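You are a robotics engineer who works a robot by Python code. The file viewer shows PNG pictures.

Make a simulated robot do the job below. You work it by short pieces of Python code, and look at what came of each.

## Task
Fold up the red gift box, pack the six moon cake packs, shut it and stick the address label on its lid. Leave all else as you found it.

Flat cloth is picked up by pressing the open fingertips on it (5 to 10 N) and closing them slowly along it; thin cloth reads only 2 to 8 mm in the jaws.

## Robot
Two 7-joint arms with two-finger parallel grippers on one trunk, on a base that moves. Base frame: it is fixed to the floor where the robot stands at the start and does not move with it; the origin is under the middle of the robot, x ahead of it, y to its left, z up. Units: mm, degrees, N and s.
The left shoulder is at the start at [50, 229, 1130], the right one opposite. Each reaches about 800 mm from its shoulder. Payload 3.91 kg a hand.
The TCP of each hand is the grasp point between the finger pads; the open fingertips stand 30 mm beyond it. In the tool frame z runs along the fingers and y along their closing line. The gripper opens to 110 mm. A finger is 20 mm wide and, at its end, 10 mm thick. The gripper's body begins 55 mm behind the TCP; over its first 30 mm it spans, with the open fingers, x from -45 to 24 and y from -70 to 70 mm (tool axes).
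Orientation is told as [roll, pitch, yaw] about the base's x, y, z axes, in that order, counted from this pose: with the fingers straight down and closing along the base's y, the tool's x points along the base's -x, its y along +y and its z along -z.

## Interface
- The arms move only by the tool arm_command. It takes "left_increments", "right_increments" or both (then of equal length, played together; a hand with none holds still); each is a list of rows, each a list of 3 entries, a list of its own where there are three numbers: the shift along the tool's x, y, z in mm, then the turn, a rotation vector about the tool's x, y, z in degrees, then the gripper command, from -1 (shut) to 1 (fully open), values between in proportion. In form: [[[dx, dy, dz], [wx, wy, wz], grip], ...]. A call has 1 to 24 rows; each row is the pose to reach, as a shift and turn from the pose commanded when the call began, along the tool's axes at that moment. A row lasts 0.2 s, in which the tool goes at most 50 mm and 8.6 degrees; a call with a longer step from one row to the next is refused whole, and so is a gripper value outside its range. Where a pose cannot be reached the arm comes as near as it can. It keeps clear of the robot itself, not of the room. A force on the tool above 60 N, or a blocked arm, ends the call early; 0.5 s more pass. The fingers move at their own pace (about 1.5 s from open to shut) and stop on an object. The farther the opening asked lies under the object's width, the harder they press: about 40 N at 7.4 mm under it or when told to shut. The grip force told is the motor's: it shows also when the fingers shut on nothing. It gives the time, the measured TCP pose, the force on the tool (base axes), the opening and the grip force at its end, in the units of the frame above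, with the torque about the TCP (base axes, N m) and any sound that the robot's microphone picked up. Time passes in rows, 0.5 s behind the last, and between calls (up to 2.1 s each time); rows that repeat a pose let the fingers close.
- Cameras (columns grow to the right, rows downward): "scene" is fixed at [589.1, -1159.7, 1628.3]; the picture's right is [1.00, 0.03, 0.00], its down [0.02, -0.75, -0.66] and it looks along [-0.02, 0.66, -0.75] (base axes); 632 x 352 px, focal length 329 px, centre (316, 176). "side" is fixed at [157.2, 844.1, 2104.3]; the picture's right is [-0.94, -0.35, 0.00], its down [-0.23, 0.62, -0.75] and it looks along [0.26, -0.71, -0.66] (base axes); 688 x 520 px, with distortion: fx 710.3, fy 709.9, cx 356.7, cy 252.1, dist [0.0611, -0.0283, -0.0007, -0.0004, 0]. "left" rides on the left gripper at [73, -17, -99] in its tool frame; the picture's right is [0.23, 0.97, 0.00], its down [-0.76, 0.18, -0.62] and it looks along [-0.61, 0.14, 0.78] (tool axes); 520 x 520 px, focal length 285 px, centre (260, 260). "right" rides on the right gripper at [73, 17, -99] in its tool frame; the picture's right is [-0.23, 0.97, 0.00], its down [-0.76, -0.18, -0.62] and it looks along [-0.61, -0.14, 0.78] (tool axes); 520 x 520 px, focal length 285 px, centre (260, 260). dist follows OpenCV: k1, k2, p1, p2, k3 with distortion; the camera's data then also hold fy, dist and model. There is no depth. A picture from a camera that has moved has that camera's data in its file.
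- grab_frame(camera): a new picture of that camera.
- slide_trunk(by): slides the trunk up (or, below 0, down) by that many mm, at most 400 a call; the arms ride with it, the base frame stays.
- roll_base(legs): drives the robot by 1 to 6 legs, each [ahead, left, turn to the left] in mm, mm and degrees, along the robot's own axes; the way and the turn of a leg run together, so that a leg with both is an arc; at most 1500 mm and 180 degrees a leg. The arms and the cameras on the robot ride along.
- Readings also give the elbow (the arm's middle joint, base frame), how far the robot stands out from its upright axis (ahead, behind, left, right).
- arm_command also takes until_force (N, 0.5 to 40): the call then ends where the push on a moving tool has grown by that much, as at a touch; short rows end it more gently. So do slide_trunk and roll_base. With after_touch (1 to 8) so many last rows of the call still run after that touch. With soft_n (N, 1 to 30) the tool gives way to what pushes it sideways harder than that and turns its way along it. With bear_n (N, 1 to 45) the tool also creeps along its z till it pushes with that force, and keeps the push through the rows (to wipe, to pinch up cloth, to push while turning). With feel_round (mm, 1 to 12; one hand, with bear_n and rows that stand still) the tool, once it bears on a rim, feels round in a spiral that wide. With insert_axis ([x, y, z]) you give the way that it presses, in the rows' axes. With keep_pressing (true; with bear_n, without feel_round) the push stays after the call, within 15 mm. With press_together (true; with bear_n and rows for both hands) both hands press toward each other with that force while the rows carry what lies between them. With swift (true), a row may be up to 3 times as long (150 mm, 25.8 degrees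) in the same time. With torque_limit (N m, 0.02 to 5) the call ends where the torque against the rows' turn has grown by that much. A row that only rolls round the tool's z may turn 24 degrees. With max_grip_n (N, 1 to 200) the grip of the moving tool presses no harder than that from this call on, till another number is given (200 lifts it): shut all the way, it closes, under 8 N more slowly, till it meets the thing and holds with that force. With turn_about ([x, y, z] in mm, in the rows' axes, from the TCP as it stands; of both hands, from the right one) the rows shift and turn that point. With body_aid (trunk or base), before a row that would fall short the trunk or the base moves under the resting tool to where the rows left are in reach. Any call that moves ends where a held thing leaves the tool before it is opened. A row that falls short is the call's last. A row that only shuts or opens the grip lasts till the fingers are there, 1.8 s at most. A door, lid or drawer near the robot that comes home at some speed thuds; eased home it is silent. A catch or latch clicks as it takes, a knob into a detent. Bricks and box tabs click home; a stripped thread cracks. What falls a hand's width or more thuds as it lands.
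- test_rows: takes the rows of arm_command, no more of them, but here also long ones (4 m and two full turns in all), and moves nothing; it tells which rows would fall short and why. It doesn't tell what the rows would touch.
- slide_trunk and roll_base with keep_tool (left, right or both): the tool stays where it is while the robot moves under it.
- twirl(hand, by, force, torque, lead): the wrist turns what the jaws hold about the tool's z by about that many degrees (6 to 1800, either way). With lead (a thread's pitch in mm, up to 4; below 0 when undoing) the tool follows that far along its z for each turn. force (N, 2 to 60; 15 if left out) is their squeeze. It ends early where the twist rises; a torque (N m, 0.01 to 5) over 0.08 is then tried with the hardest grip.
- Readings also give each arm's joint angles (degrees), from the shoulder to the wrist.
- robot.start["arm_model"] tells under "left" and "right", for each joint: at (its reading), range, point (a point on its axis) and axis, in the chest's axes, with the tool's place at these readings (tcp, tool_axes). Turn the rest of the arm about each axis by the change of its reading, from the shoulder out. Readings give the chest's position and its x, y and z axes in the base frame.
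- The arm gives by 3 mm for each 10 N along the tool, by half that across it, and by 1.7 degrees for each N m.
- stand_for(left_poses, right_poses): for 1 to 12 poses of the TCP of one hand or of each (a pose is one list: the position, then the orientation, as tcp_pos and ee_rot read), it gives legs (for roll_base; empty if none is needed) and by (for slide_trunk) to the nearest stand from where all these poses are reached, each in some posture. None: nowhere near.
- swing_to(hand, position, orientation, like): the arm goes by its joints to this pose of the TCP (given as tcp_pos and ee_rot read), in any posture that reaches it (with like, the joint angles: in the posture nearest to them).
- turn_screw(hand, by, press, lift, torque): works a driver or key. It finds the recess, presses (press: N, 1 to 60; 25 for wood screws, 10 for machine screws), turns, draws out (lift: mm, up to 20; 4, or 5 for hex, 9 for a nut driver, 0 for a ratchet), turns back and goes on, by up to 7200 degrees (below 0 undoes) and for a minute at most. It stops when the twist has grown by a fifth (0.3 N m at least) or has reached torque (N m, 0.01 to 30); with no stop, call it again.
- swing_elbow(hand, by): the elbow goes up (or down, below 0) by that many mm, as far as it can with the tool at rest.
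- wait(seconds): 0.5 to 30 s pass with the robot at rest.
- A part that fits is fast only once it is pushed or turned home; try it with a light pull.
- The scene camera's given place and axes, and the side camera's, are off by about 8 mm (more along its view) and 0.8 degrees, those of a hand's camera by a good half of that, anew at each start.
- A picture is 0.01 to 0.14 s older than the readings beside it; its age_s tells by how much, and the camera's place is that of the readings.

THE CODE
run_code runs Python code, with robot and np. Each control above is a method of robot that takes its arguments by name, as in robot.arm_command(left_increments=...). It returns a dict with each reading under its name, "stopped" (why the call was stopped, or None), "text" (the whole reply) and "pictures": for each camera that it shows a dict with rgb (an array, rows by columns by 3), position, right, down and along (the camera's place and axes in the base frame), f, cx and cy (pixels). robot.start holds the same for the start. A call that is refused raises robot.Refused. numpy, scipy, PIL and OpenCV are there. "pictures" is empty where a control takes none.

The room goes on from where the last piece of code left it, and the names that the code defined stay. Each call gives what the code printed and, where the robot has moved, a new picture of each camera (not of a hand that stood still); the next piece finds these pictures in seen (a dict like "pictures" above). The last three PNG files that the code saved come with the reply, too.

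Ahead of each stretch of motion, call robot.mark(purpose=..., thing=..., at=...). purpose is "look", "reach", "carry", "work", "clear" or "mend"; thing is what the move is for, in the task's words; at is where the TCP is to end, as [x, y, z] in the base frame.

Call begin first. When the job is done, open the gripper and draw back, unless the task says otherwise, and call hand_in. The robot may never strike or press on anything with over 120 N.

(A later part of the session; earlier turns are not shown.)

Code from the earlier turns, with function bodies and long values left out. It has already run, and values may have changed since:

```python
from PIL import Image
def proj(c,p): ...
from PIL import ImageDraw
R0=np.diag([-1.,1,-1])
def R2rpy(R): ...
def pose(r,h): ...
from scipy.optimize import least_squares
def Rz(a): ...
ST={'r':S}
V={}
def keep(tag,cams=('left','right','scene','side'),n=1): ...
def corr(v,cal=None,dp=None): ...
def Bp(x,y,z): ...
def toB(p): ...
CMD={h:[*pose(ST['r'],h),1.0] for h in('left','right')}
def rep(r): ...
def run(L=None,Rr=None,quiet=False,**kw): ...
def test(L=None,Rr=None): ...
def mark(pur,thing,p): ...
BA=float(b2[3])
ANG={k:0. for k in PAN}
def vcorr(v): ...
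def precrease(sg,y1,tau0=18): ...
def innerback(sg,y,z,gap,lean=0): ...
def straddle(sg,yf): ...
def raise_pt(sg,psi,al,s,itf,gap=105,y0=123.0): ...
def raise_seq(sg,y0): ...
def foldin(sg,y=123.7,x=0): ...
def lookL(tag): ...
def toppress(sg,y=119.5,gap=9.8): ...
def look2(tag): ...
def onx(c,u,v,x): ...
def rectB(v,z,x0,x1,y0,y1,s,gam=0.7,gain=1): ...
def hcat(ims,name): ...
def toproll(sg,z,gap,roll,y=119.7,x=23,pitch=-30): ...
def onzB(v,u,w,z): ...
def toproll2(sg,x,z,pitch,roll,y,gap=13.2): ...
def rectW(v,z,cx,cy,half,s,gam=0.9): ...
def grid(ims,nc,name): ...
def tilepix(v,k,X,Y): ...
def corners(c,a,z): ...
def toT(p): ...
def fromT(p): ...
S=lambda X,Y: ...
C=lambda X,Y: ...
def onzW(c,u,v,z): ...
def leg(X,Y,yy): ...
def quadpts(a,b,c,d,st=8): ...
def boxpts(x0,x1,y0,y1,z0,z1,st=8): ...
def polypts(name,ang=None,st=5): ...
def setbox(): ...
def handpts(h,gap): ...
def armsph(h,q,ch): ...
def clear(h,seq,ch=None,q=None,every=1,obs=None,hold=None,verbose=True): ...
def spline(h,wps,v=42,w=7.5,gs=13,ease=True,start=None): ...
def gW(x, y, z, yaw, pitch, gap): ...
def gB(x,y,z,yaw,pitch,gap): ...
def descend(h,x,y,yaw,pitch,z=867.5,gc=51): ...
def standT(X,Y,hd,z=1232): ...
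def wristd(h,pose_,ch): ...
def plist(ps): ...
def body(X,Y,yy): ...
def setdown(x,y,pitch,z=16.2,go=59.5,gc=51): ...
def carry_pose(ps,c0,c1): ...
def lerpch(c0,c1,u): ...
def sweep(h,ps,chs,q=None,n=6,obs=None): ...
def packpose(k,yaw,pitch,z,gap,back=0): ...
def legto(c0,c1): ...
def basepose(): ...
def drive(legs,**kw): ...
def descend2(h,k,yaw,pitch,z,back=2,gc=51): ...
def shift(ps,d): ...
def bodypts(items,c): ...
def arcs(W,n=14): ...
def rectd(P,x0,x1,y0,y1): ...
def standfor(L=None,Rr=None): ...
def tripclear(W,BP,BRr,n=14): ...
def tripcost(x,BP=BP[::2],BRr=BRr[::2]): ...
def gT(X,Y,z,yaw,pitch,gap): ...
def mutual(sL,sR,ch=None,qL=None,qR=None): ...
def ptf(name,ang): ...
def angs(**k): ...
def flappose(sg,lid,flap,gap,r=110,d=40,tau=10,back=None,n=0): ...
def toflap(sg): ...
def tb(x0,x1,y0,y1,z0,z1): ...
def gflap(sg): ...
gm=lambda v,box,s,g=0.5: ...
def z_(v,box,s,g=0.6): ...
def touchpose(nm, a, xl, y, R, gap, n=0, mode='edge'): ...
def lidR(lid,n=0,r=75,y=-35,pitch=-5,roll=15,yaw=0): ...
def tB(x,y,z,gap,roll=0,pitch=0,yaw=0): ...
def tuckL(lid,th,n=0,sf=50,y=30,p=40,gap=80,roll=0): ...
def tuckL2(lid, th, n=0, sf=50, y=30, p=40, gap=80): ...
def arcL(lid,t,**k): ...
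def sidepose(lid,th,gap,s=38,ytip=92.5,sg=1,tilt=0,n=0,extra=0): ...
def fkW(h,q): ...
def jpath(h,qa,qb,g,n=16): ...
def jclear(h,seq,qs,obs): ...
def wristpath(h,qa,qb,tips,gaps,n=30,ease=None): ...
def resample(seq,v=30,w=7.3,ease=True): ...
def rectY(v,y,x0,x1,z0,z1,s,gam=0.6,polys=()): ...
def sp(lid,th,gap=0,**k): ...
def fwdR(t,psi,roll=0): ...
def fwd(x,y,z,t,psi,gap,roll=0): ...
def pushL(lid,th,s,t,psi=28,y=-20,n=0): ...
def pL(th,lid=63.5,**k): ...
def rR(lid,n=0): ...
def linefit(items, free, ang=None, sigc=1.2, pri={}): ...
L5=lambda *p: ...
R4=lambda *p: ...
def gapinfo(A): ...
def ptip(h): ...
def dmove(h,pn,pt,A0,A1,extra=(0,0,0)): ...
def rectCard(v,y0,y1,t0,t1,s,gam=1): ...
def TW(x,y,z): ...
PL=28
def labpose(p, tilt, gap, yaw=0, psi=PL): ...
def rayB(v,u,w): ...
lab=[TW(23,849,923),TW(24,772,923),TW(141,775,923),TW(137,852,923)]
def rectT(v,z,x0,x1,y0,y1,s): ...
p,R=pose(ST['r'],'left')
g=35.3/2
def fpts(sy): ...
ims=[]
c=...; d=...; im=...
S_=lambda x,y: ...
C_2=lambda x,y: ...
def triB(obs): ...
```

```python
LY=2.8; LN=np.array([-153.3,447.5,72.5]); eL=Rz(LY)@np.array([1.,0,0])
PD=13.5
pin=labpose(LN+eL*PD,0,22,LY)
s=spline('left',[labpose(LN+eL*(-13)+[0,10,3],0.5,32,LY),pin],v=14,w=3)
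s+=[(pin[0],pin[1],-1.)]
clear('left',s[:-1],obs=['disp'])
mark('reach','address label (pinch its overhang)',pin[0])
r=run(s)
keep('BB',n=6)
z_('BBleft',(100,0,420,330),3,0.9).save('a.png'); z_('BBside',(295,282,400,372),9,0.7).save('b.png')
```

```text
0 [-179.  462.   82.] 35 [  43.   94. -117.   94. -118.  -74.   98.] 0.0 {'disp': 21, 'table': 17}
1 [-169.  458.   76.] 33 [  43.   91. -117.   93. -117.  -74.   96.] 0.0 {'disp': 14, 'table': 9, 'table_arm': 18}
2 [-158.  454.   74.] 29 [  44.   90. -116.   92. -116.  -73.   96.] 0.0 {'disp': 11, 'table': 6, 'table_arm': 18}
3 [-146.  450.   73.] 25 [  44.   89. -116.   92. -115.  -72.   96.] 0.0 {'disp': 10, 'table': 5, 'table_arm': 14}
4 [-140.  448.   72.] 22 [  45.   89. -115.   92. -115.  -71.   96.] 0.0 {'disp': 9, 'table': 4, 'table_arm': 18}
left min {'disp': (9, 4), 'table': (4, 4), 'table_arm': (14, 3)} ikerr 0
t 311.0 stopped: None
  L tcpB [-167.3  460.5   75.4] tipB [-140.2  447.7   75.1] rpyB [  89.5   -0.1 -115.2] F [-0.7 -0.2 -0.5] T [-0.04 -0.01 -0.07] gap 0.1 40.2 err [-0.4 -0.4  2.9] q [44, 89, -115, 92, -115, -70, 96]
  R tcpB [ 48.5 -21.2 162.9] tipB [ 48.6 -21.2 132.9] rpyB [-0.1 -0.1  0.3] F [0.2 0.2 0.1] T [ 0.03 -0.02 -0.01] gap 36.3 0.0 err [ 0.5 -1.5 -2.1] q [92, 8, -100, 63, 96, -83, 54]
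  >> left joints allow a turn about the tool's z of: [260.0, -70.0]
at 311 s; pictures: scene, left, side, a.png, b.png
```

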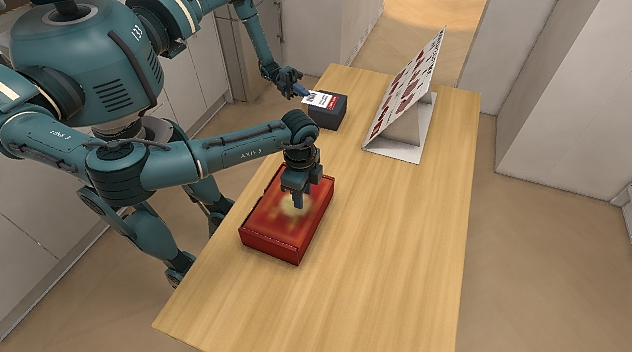

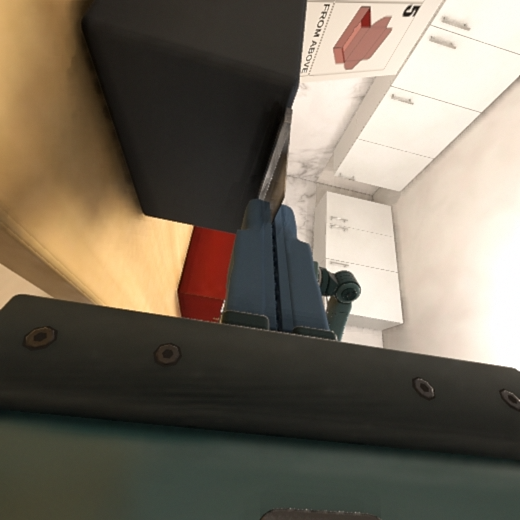

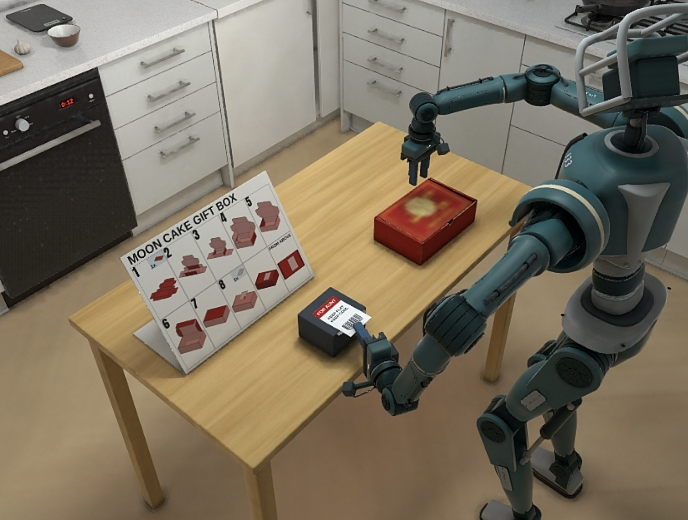

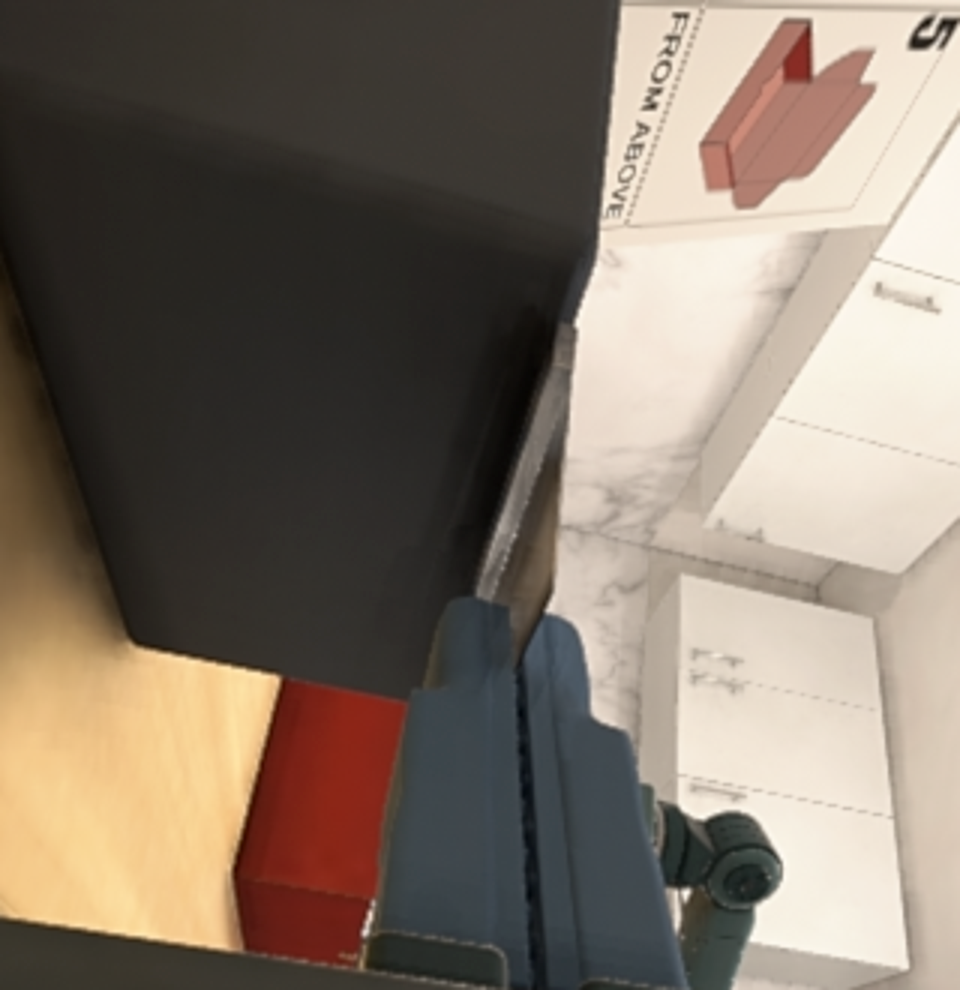

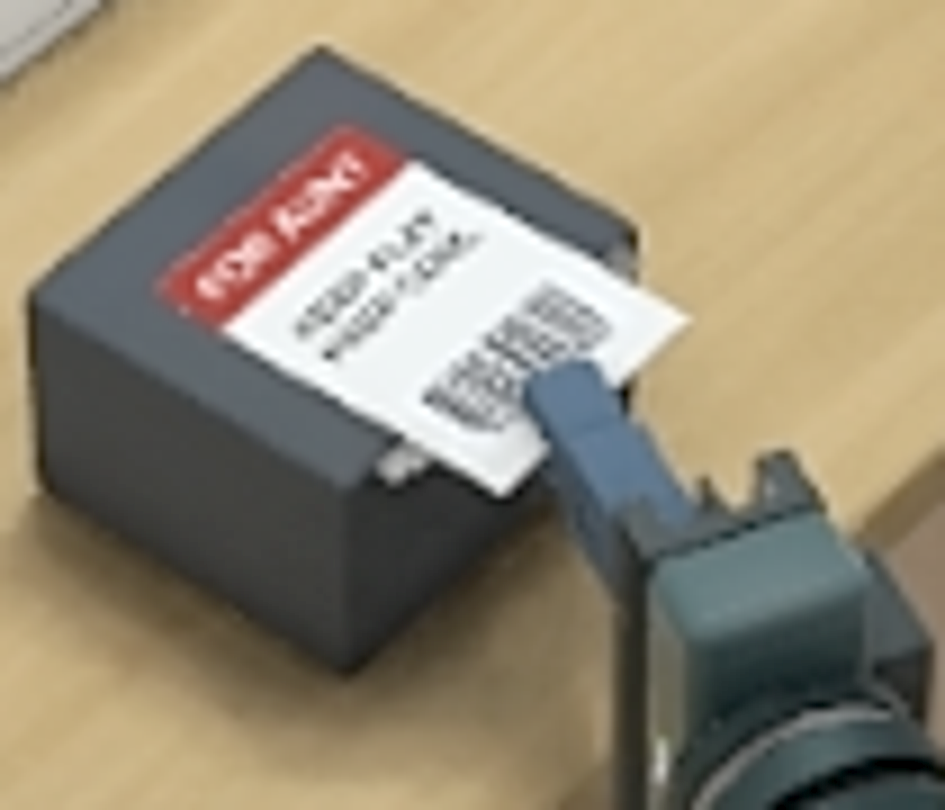

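```python
rep(ST['r'])
P0L=LN+eL*PD
s=[labpose(P0L+eL*(-b_)+[0,0,u_],0,0,LY) for b_,u_ in((1,4),(3,10),(6,18),(10,27),(14,36),(18,45))]
mark('carry','address label (peel it off the dispenser)',s[-1][0])
r=run(s,until_force=10)
keep('BC',n=6)
z_('BCleft',(100,0,420,330),3,0.9).save('a.png'); z_('BCside',(295,262,405,372),9,0.7).save('b.png'); z_('BCscene',(272,55,357,135),12,0.7).save('c.png')
```

```text
t 311.0 stopped: None
  L tcpB [-167.3  460.5   75.4] tipB [-140.2  447.7   75.1] rpyB [  89.5   -0.1 -115.2] F [-0.7 -0.2 -0.5] T [-0.04 -0.01 -0.07] gap 0.1 40.2 err [-0.4 -0.4  2.9] q [44, 89, -115, 92, -115, -70, 96]
  R tcpB [ 48.5 -21.2 162.9] tipB [ 48.6 -21.2 132.9] rpyB [-0.1 -0.1  0.3] F [0.2 0.2 0.1] T [ 0.03 -0.02 -0.01] gap 36.3 0.0 err [ 0.5 -1.5 -2.1] q [92, 8, -100, 63, 96, -83, 54]
  >> left joints allow a turn about the tool's z of: [260.0, -70.0]
t 313.3 stopped: None
  L tcpB [-186.3  461.3  120.2] tipB [-159.1  448.6  119.8] rpyB [  89.3    0.  -115. ] F [0.8 0.7 0.1] T [ 0.04 -0.01 -0.05] gap 0.1 40.0 err [-1.4  1.2  2.7] q [48, 100, -115, 102, -120, -66, 98]
  R tcpB [ 48.5 -21.1 163. ] tipB [ 48.5 -21.1 133. ] rpyB [-0.1 -0.1  0.3] F [ 0.4 -0.3  0.1] T [0.03 0.01 0.01] gap 36.3 0.1 err [ 0.5 -1.4 -2. ] q [92, 8, -100, 63, 96, -83, 54]
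  >> left joints allow a turn about the tool's z of: [280.0, -70.0]
at 313 s; pictures: scene, left, side, a.png, b.png, c.png
```

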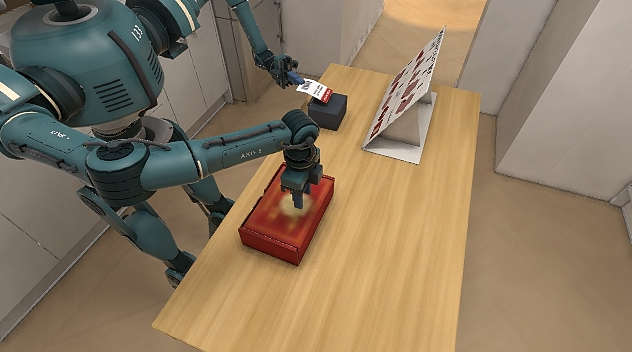

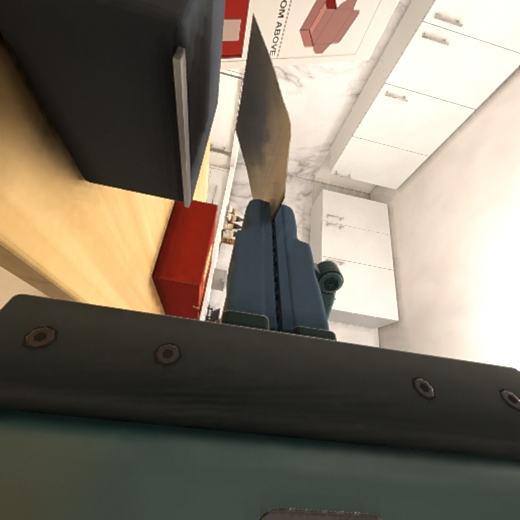

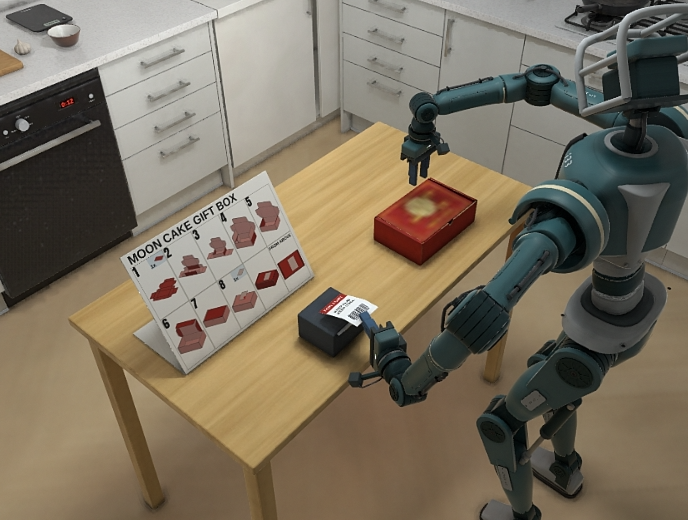

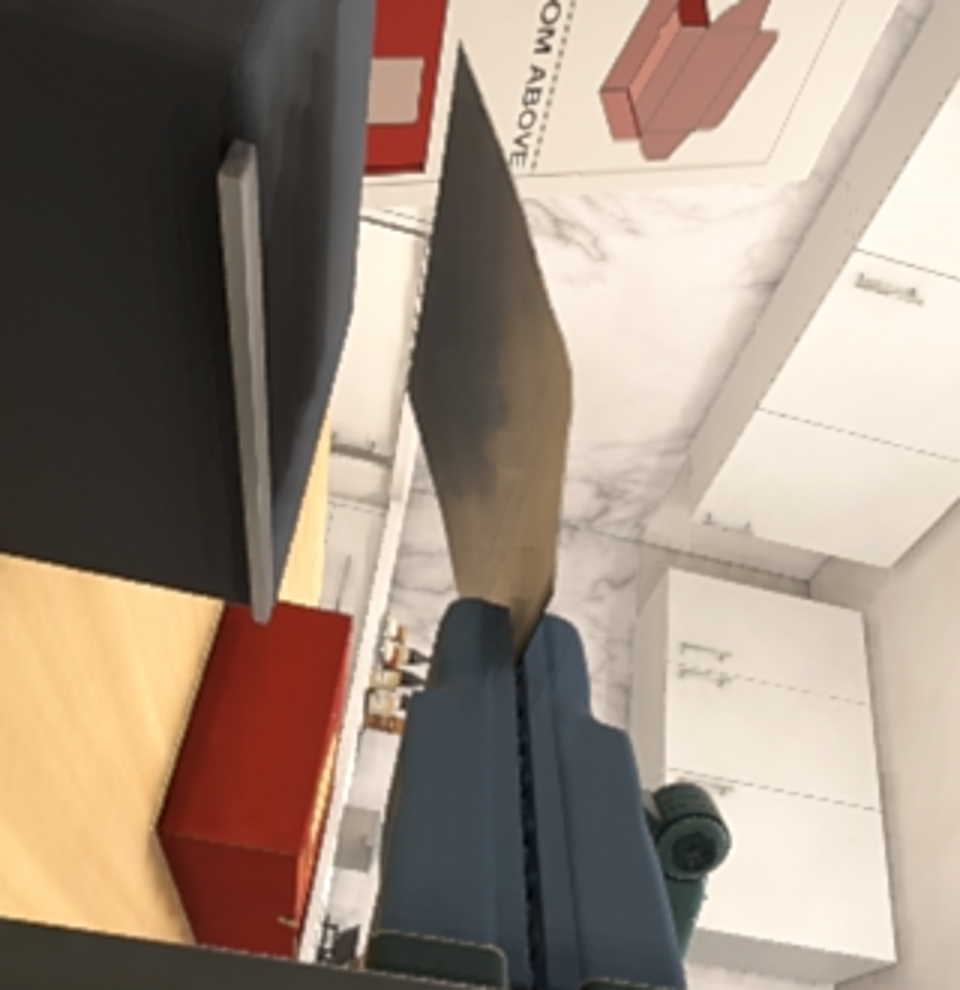

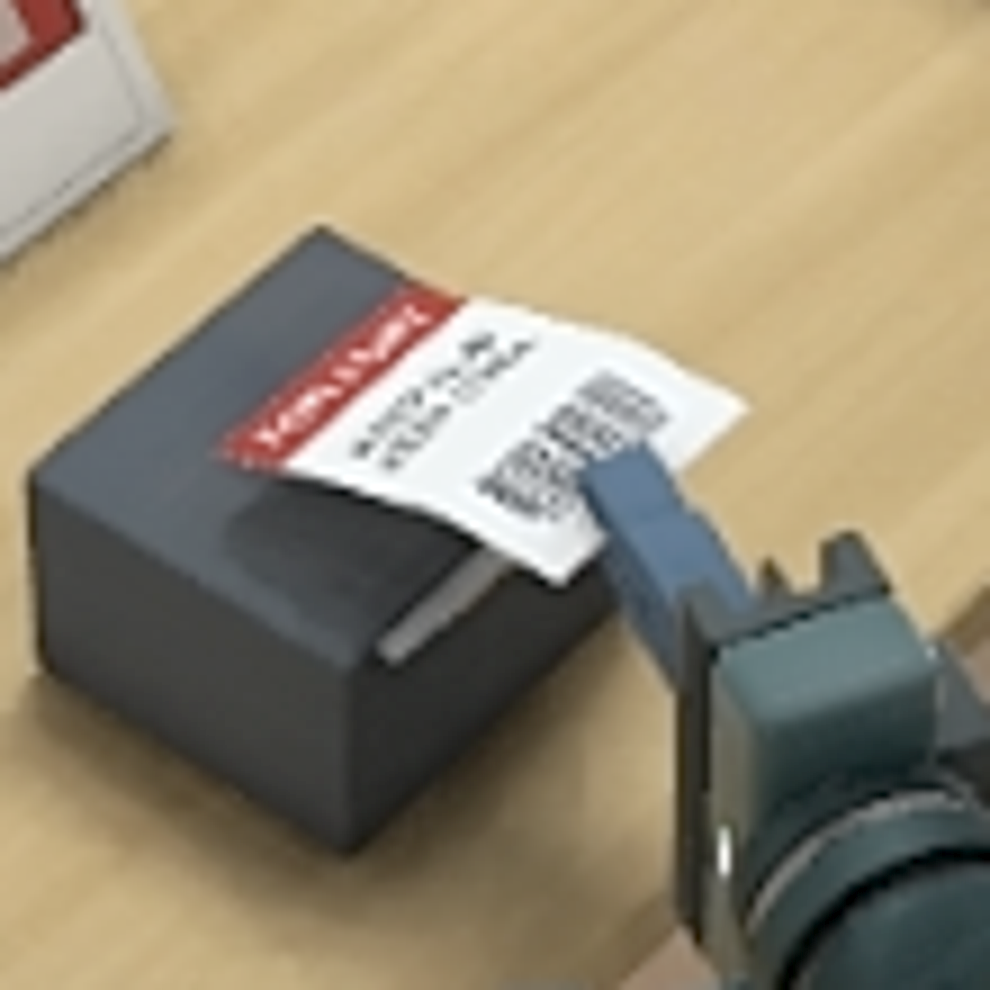

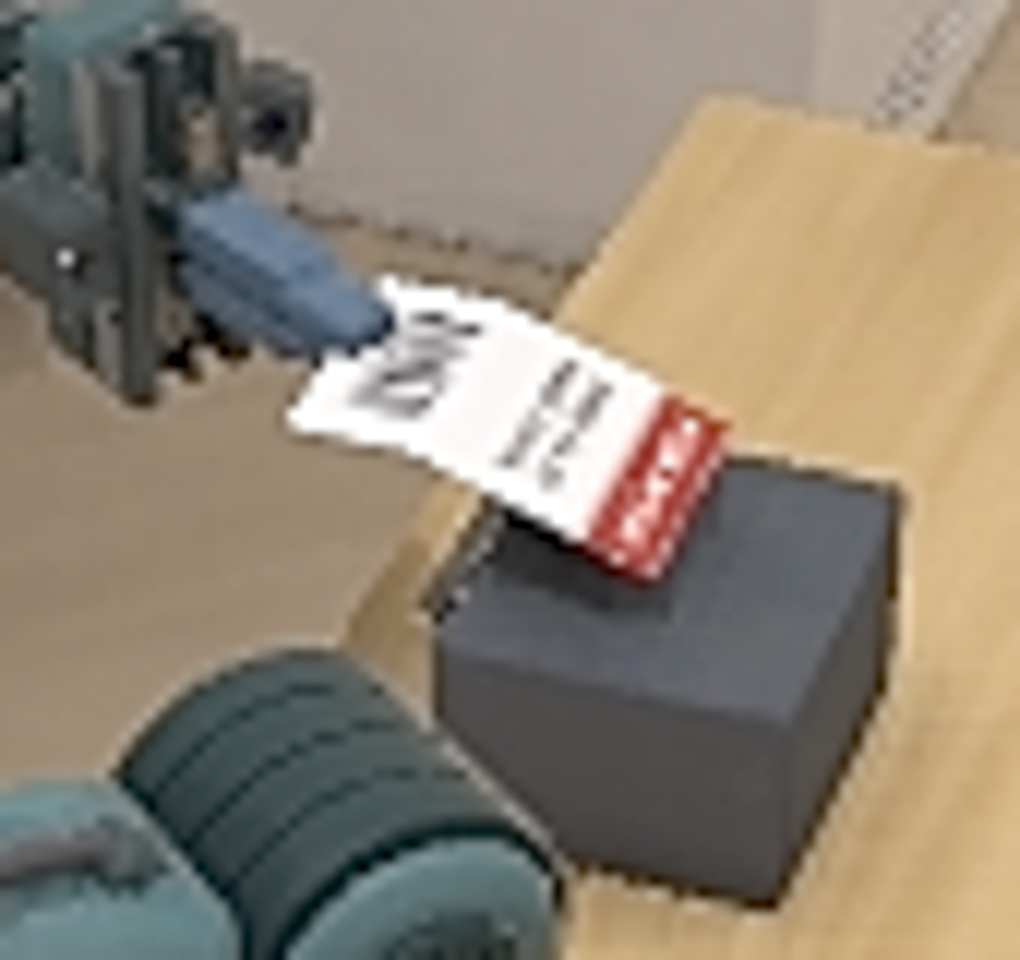

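```python
S_=lambda x,y:(295+x/9-0.9,262+y/9+0.6); C_2=lambda x,y:(272+x/12+0.9,55+y/12-0.7); L3=lambda x,y:(100+x/3,y/3)
p,R=pose(ST['r'],'left'); tipB=toB(p+R[:,2]*30); RL=Rz(-BA)@R@fwdR(0,PL).T@Rz(BA)   # label frame in B
print(tipB.round(1),R2rpy(RL@R0).round(1))
for nm,a,b,e in(('nearL',(562,584),(385,275),(553,592)),('nearR',(750,408),(286,418),None),('h1L',(440,515),None,(571,375)),('farL',(212,448),(735,422),(461,42)),('farR',(408,283),(655,585),(409,385))):
    o=[('BCside',S_(*a),1)]+([('BCscene',C_2(*b),1)] if b else [])+([('BCleft',L3(*e),.5)] if e else [])
    P,e_=triB(o); print(nm,P,e_,'in label frame from tip',(RL.T@(P-tipB)).round(1))
grid([rectB('BCright',74.8,40,110,-140,140,5,gam=0.6),rectB('AZright',74.8,-95,110,-140,140,5,gam=0.6)],1,'a.png')
```

```text
[-159.1  448.6  119.8] [0.3 0.6 3. ]
nearL [-171.3  483.1  117.1] 0.8 in label frame from tip [-10.3  35.1  -3. ]
nearR [-168.9  408.2  118.7] 0.1 in label frame from tip [-11.8 -39.8  -1. ]
h1L [-134.1  484.4  116.4] 0.2 in label frame from tip [26.9 34.4 -3.3]
farL [-62.  487.2  91.8] 1.0 in label frame from tip [ 99.3  33.3 -27.2]
farR [-57.2 412.4  91.3] 0.5 in label frame from tip [100.2 -41.6 -27.2]
at 313 s; pictures: none, as the robot has not moved
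```

```python
keep('BC',('right',),n=8)
a=rectB('BCright',74.8,40,110,-140,140,4,gam=0.6); b=rectB('AZright',74.8,-95,110,-140,140,4,gam=0.6)
W=Image.new('RGB',(a.width,a.height+b.height+6)); W.paste(a,(0,0)); W.paste(b,(0,a.height+6)); W.save('box1.png'); print(W.size)
```

```text
(1120, 1106)
at 313 s; pictures: box1.png
```

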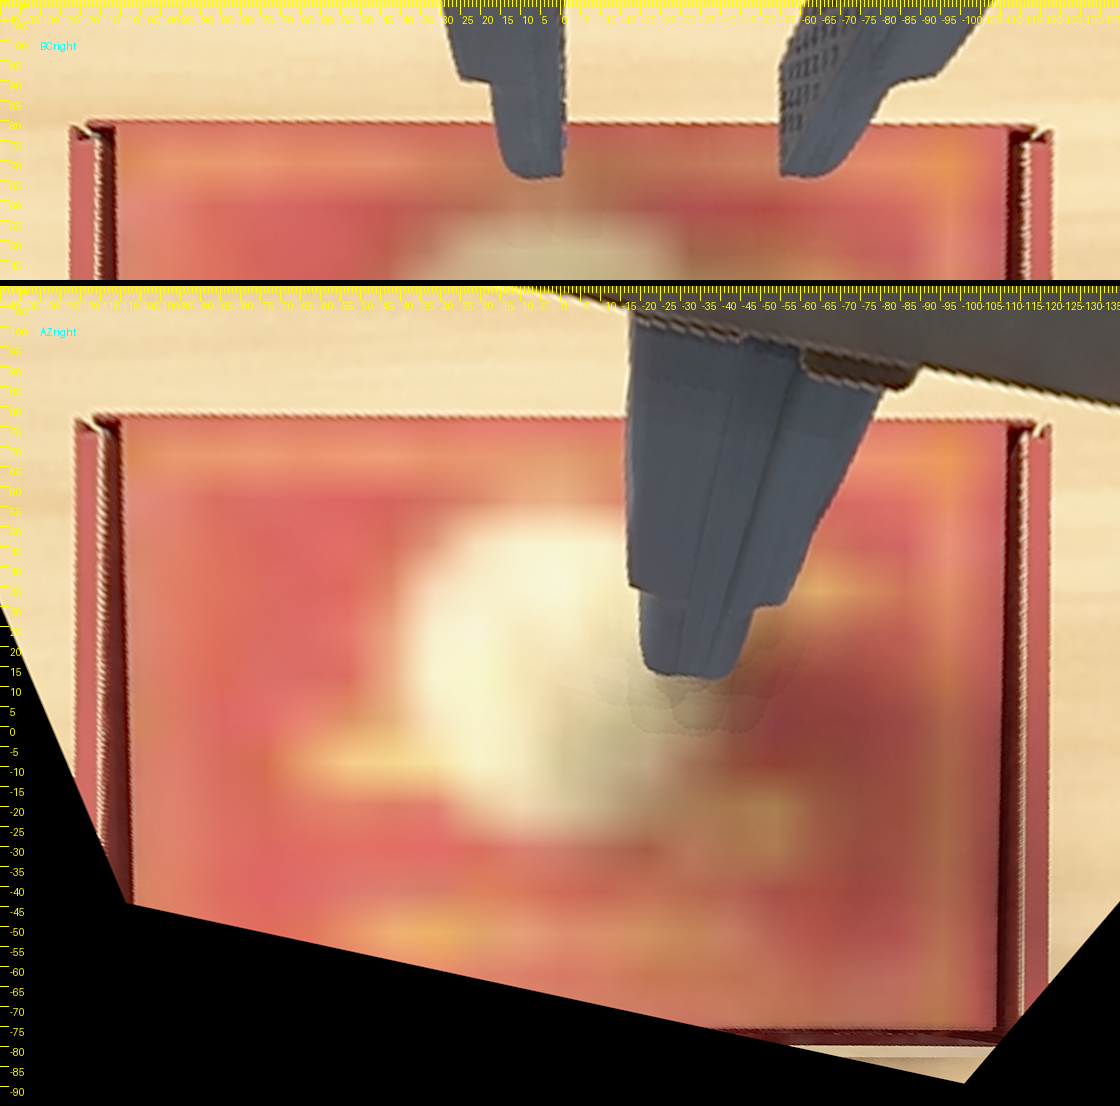

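```python
ANG.update(back=89,lid=92.3,front=88,tuck=87); setbox()
YT=-19.9; YAWP=0.5
hov=labpose([-41.5,YT+3,113],0,0,YAWP)
fin=labpose([-43,YT+3,85],12,0,YAWP)
wL=[labpose([-135,330,127],0,0,2),labpose([-68,110,128],0,0,1),labpose([-44,8,121],0,0,YAWP),hov]
sL=spline('left',wL,v=34,w=5); print(len(sL))
b=clear('left',sL+[fin],obs=['lid','walls','disp','card'],every=2); mutual(sL+[fin],[CMD['right']]); mutual([fin],[tB(40,YT,73,36)],qL=b[2][-1])
t=test(sL+[fin]); assert 'every row' in t['text']
mark('carry','address label',hov[0])
r=run(sL)
keep('BD',n=8)
a=rectB('BDright',92,-70,100,-140,140,4,gam=0.7); a.save('top1.png'); z_('BDleft',(100,0,420,330),3,0.9).save('side1.png')
```

```text
16
0 [-155.  428.  120.] 0 [  49.   99. -115.  104. -119.  -65.   95.] 0.0 {}
2 [-144.  366.  126.] 0 [  50.   97. -115.  115. -113.  -59.   83.] 0.0 {}
4 [-128.  304.  127.] 0 [  51.   91. -115.  122. -102.  -55.   69.] 0.0 {}
6 [-109.  243.  128.] 0 [  52.   82. -113.  126.  -90.  -54.   54.] 0.0 {}
8 [-90. 182. 128.] 0 [  52.   71. -111.  127.  -77.  -56.   40.] 0.0 {}
10 [-71. 121. 128.] 0 [  52.   59. -109.  126.  -66.  -59.   29.] 0.0 {}
12 [-55.  60. 126.] 0 [  52.   47. -106.  122.  -58.  -62.   21.] 0.0 {}
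14 [-43.  -2. 119.] 0 [  52.   34. -104.  115.  -53.  -65.   17.] 0.0 {}
16 [-43. -17.  85.] 0 [  52.   32. -103.  114.  -39.  -63.   15.] 0.0 {'lid': 2, 'walls': 5}
left min {'lid': (2, 16), 'walls': (5, 16), 'walls_arm': (66, 16), 'disp': (33, 6), 'table': (35, 16), 'table_arm': (56, 15)} ikerr 0
mutual [334, 334, 334, 334, 307, 278, 249, 221, 195, 170, 148, 128, 106, 87, 76, 76, 86]
mutual [53]
every row is in reach
t 316.9 stopped: None
  L tcpB [-66.6  -3.4 112.3] tipB [-40.  -17.2 112.1] rpyB [  89.7    0.1 -117.4] F [ 0.3 -0.4 -0.1] T [-0.02  0.02 -0.03] gap 0.1 39.8 err [ 1.5 -0.3 -0.7] q [53, 30, -106, 112, -52, -67, 18]
  R tcpB [ 48.7 -21.2 162.9] tipB [ 48.8 -21.2 132.9] rpyB [-0.1 -0.1  0.3] F [ 0.9 -0.2  0.1] T [ 0.02 -0.02  0.  ] gap 36.3 0.1 err [ 0.7 -1.5 -2.1] q [92, 7, -100, 63, 96, -82, 54]
  >> left joints allow a turn about the tool's z of: [220.0, -220.0]
at 317 s; pictures: scene, left, side, top1.png, side1.png
```

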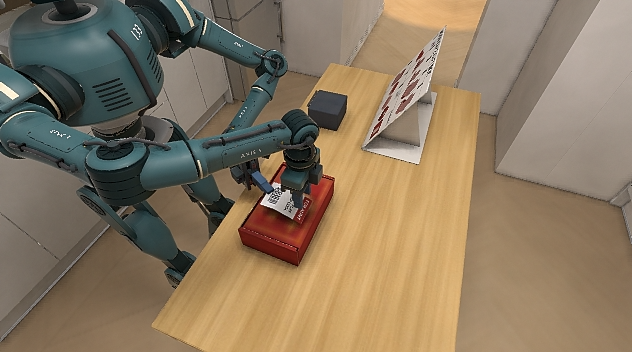

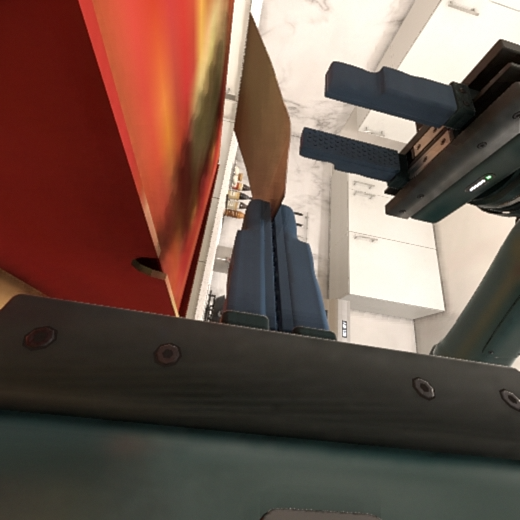

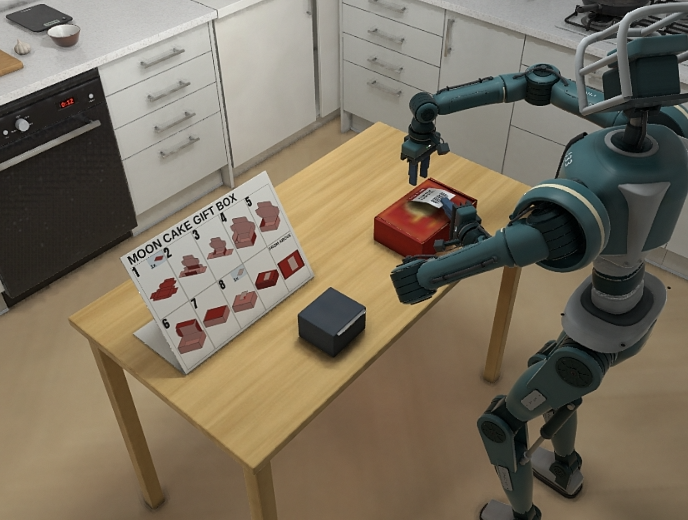

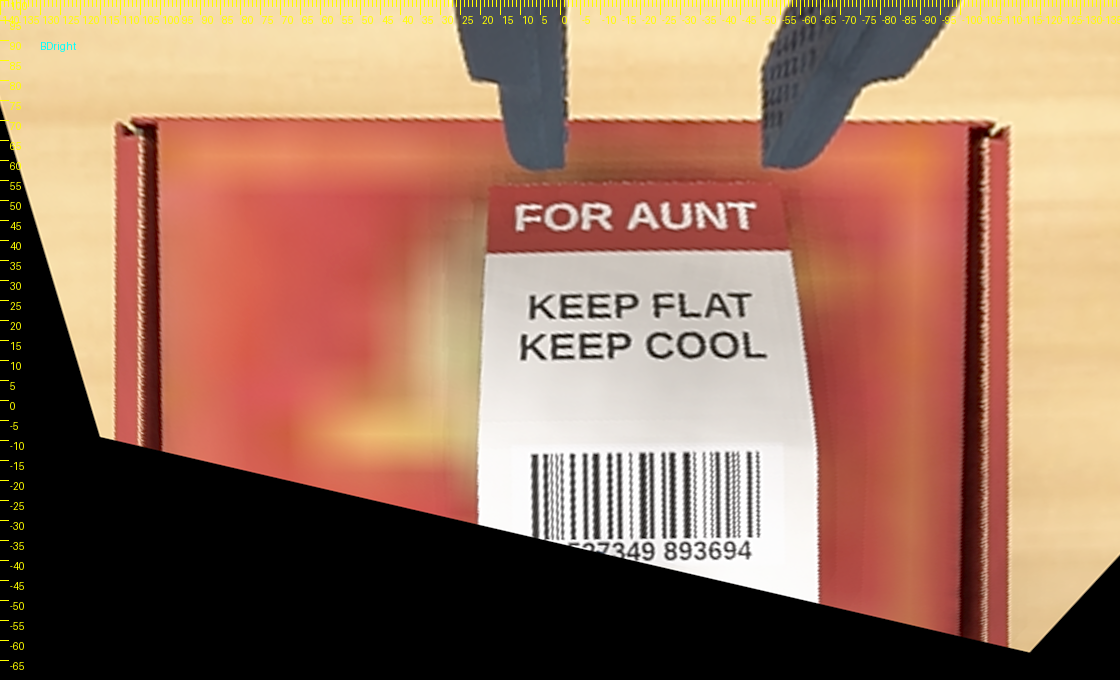

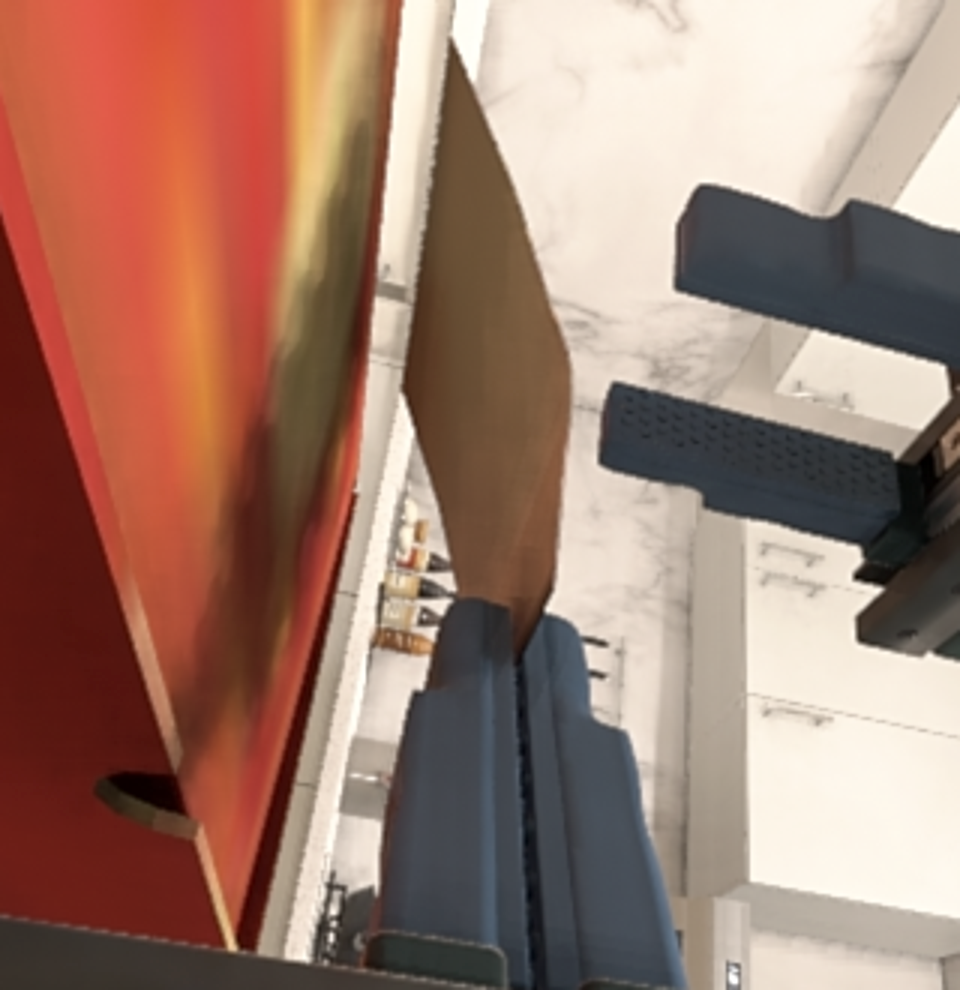

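```python
YAWP=-0.1; yt=YT+3.4
sL=[labpose([x_,yt,z_],t_,0,YAWP) for x_,z_,t_ in((-40,109,0),(-38.8,103,0),(-39.6,98,1.5),(-42,93,5.5),(-43,89,9.5),(-43.4,86.3,12))]
offR=np.array([-.6,1.4,0])
def rP(x,z,gap=36): return tB(x+offR[0],YT+offR[1],z,gap)
sR=[rP(x_,z_) for x_,z_ in((48,132),(47,124),(46,114),(44.5,103),(43,93),(42,85))]
mutual(sL,sR); print(clear('left',sL,obs=['lid','walls'],verbose=False)[0])
mark('carry','address label (lay it on the lid)',sL[-1][0])
r=run(sL,sR)
keep('BE',n=6)
rectB('BEright',73,-70,100,-140,140,4,gam=0.7).save('top1.png'); z_('BEleft',(100,0,420,330),3,0.9).save('side1.png')
```

```text
mutual [75, 72, 71, 71, 68, 60]
{'lid': (4, 5), 'lid_arm': (70, 2), 'walls': (6, 5), 'walls_arm': (65, 2), 'table': (32, 2), 'table_arm': (49, 2)}
t 318.6 stopped: None
  L tcpB [-70.4  -1.3  92.2] tipB [-44.5 -15.3  86.4] rpyB [  78.8   -5.7 -117.4] F [ 1.2 -0.8 -0.4] T [-0.02  0.   -0.03] gap 0.1 40.3 err [-1.1  1.1  0.4] q [54, 32, -105, 115, -39, -63, 16]
  R tcpB [ 41.1 -20.  115.1] tipB [ 41.2 -20.   85.1] rpyB [-0.1 -0.1  0.3] F [-0.   0.3  0.4] T [ 0.03  0.03 -0.01] gap 36.3 0.0 err [-0.3 -1.5  0.1] q [87, 7, -101, 63, 93, -78, 56]
  >> left joints allow a turn about the tool's z of: [220.0, -240.0] | right joints allow a turn about the tool's z of: [120.0, -220.0]
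at 319 s; pictures: scene, right, left, side, top1.png, side1.png
```

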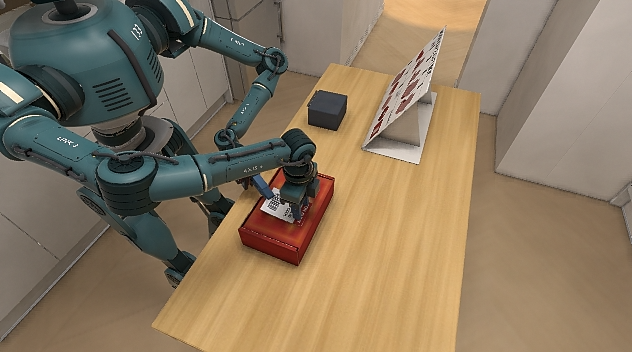

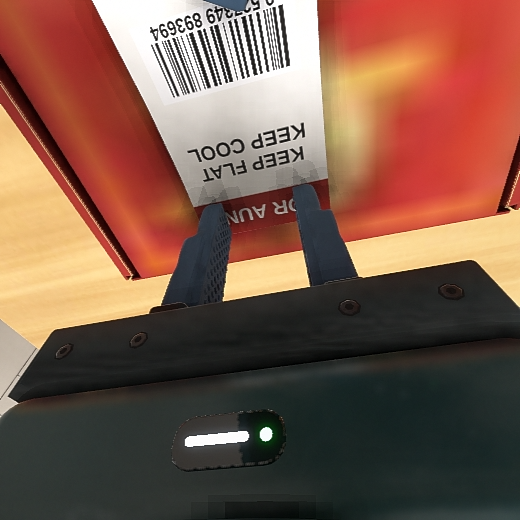

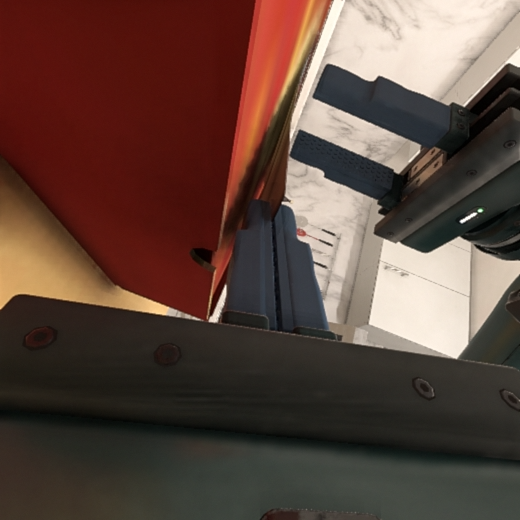

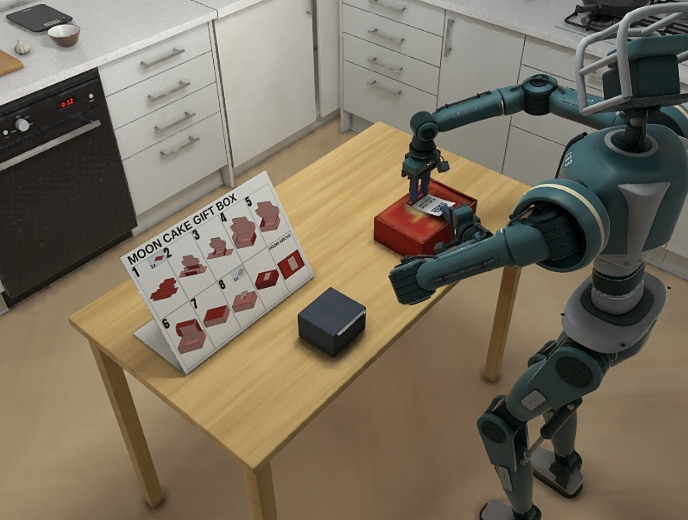

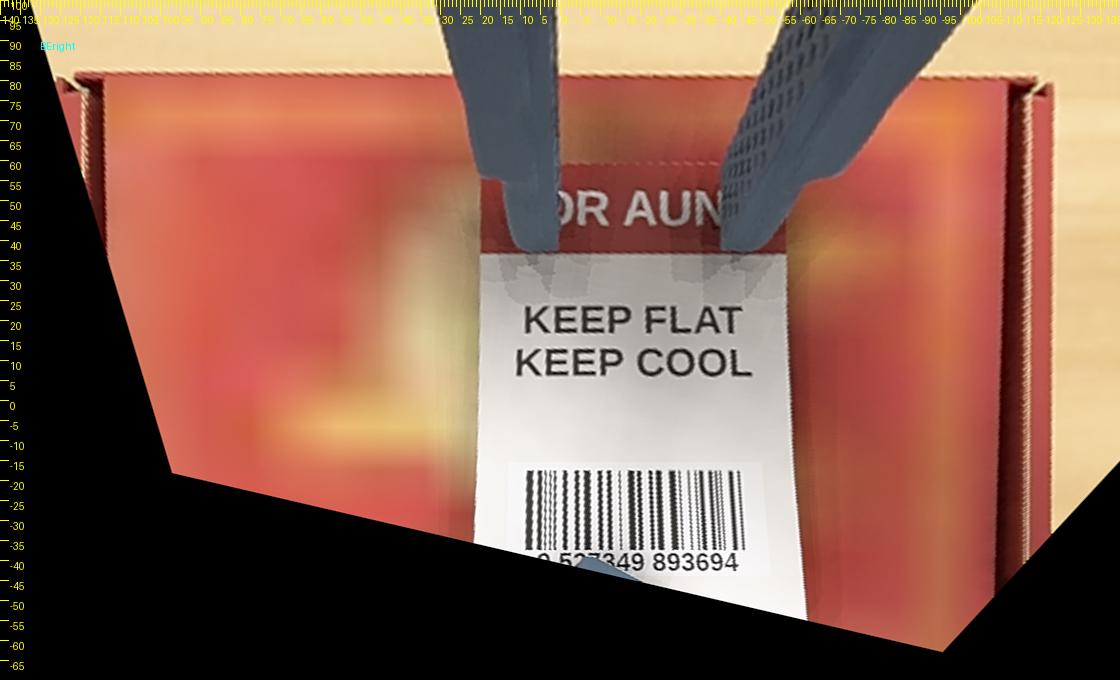

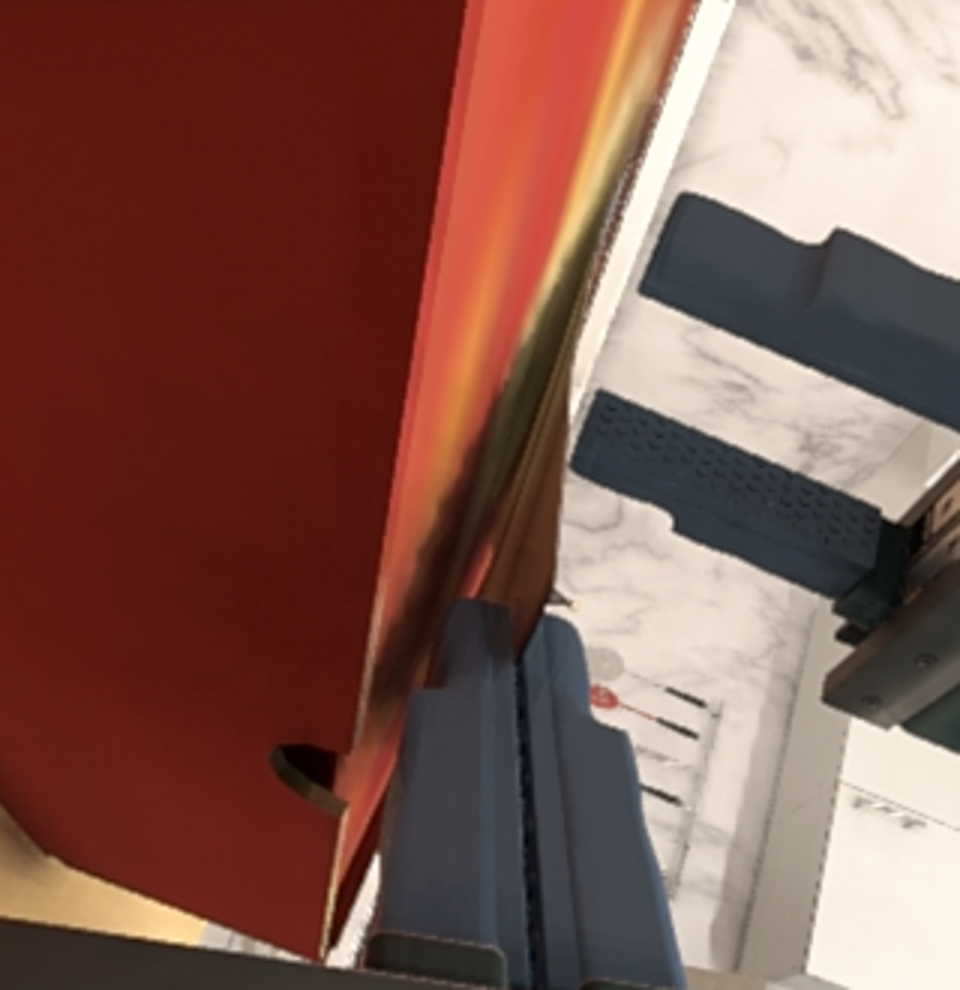

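```python
s=[rP(42,z_) for z_ in(79,76,74,72.5,71,69.5,68,66.5)]
mark('work','address label (press its far end on)',rP(42,73)[0])
r=run(None,s,until_force=7)
keep('BF',n=6)
rectB('BFright',73,-70,100,-140,140,4,gam=0.7).save('top1.png'); z_('BFleft',(100,0,420,330),3,0.9).save('side1.png')
```

```text
t 320.2 stopped: stopped in row 6 (right hand): the force on the tool changed by as much as was asked; the commanded pose now lies on the row's line, as far along as the tool got
  L tcpB [-70.1  -0.9  92.2] tipB [-44.2 -15.   86.4] rpyB [  78.8   -5.7 -117.3] F [ 0.7  0.5 -0.5] T [-0.06 -0.02  0.03] gap 0.1 39.8 err [-0.8  1.4  0.4] q [53, 32, -105, 114, -39, -63, 17]
  R tcpB [ 41.3 -20.1 104.3] tipB [ 41.3 -20.2  74.3] rpyB [-0.1 -0.1  0.3] F [ 0.3 -1.1  1.3] T [0.03 0.   0.  ] gap 36.3 0.1 err [0. 0. 0.] q [86, 7, -102, 62, 92, -77, 55]
  >> right joints allow a turn about the tool's z of: [120.0, -220.0] | stopped in row 6 (right hand): the force on the tool changed by as much as was asked; the commanded pose now lies on the row's line, as far along as the tool got
at 320 s; pictures: scene, right, side, top1.png, side1.png
```

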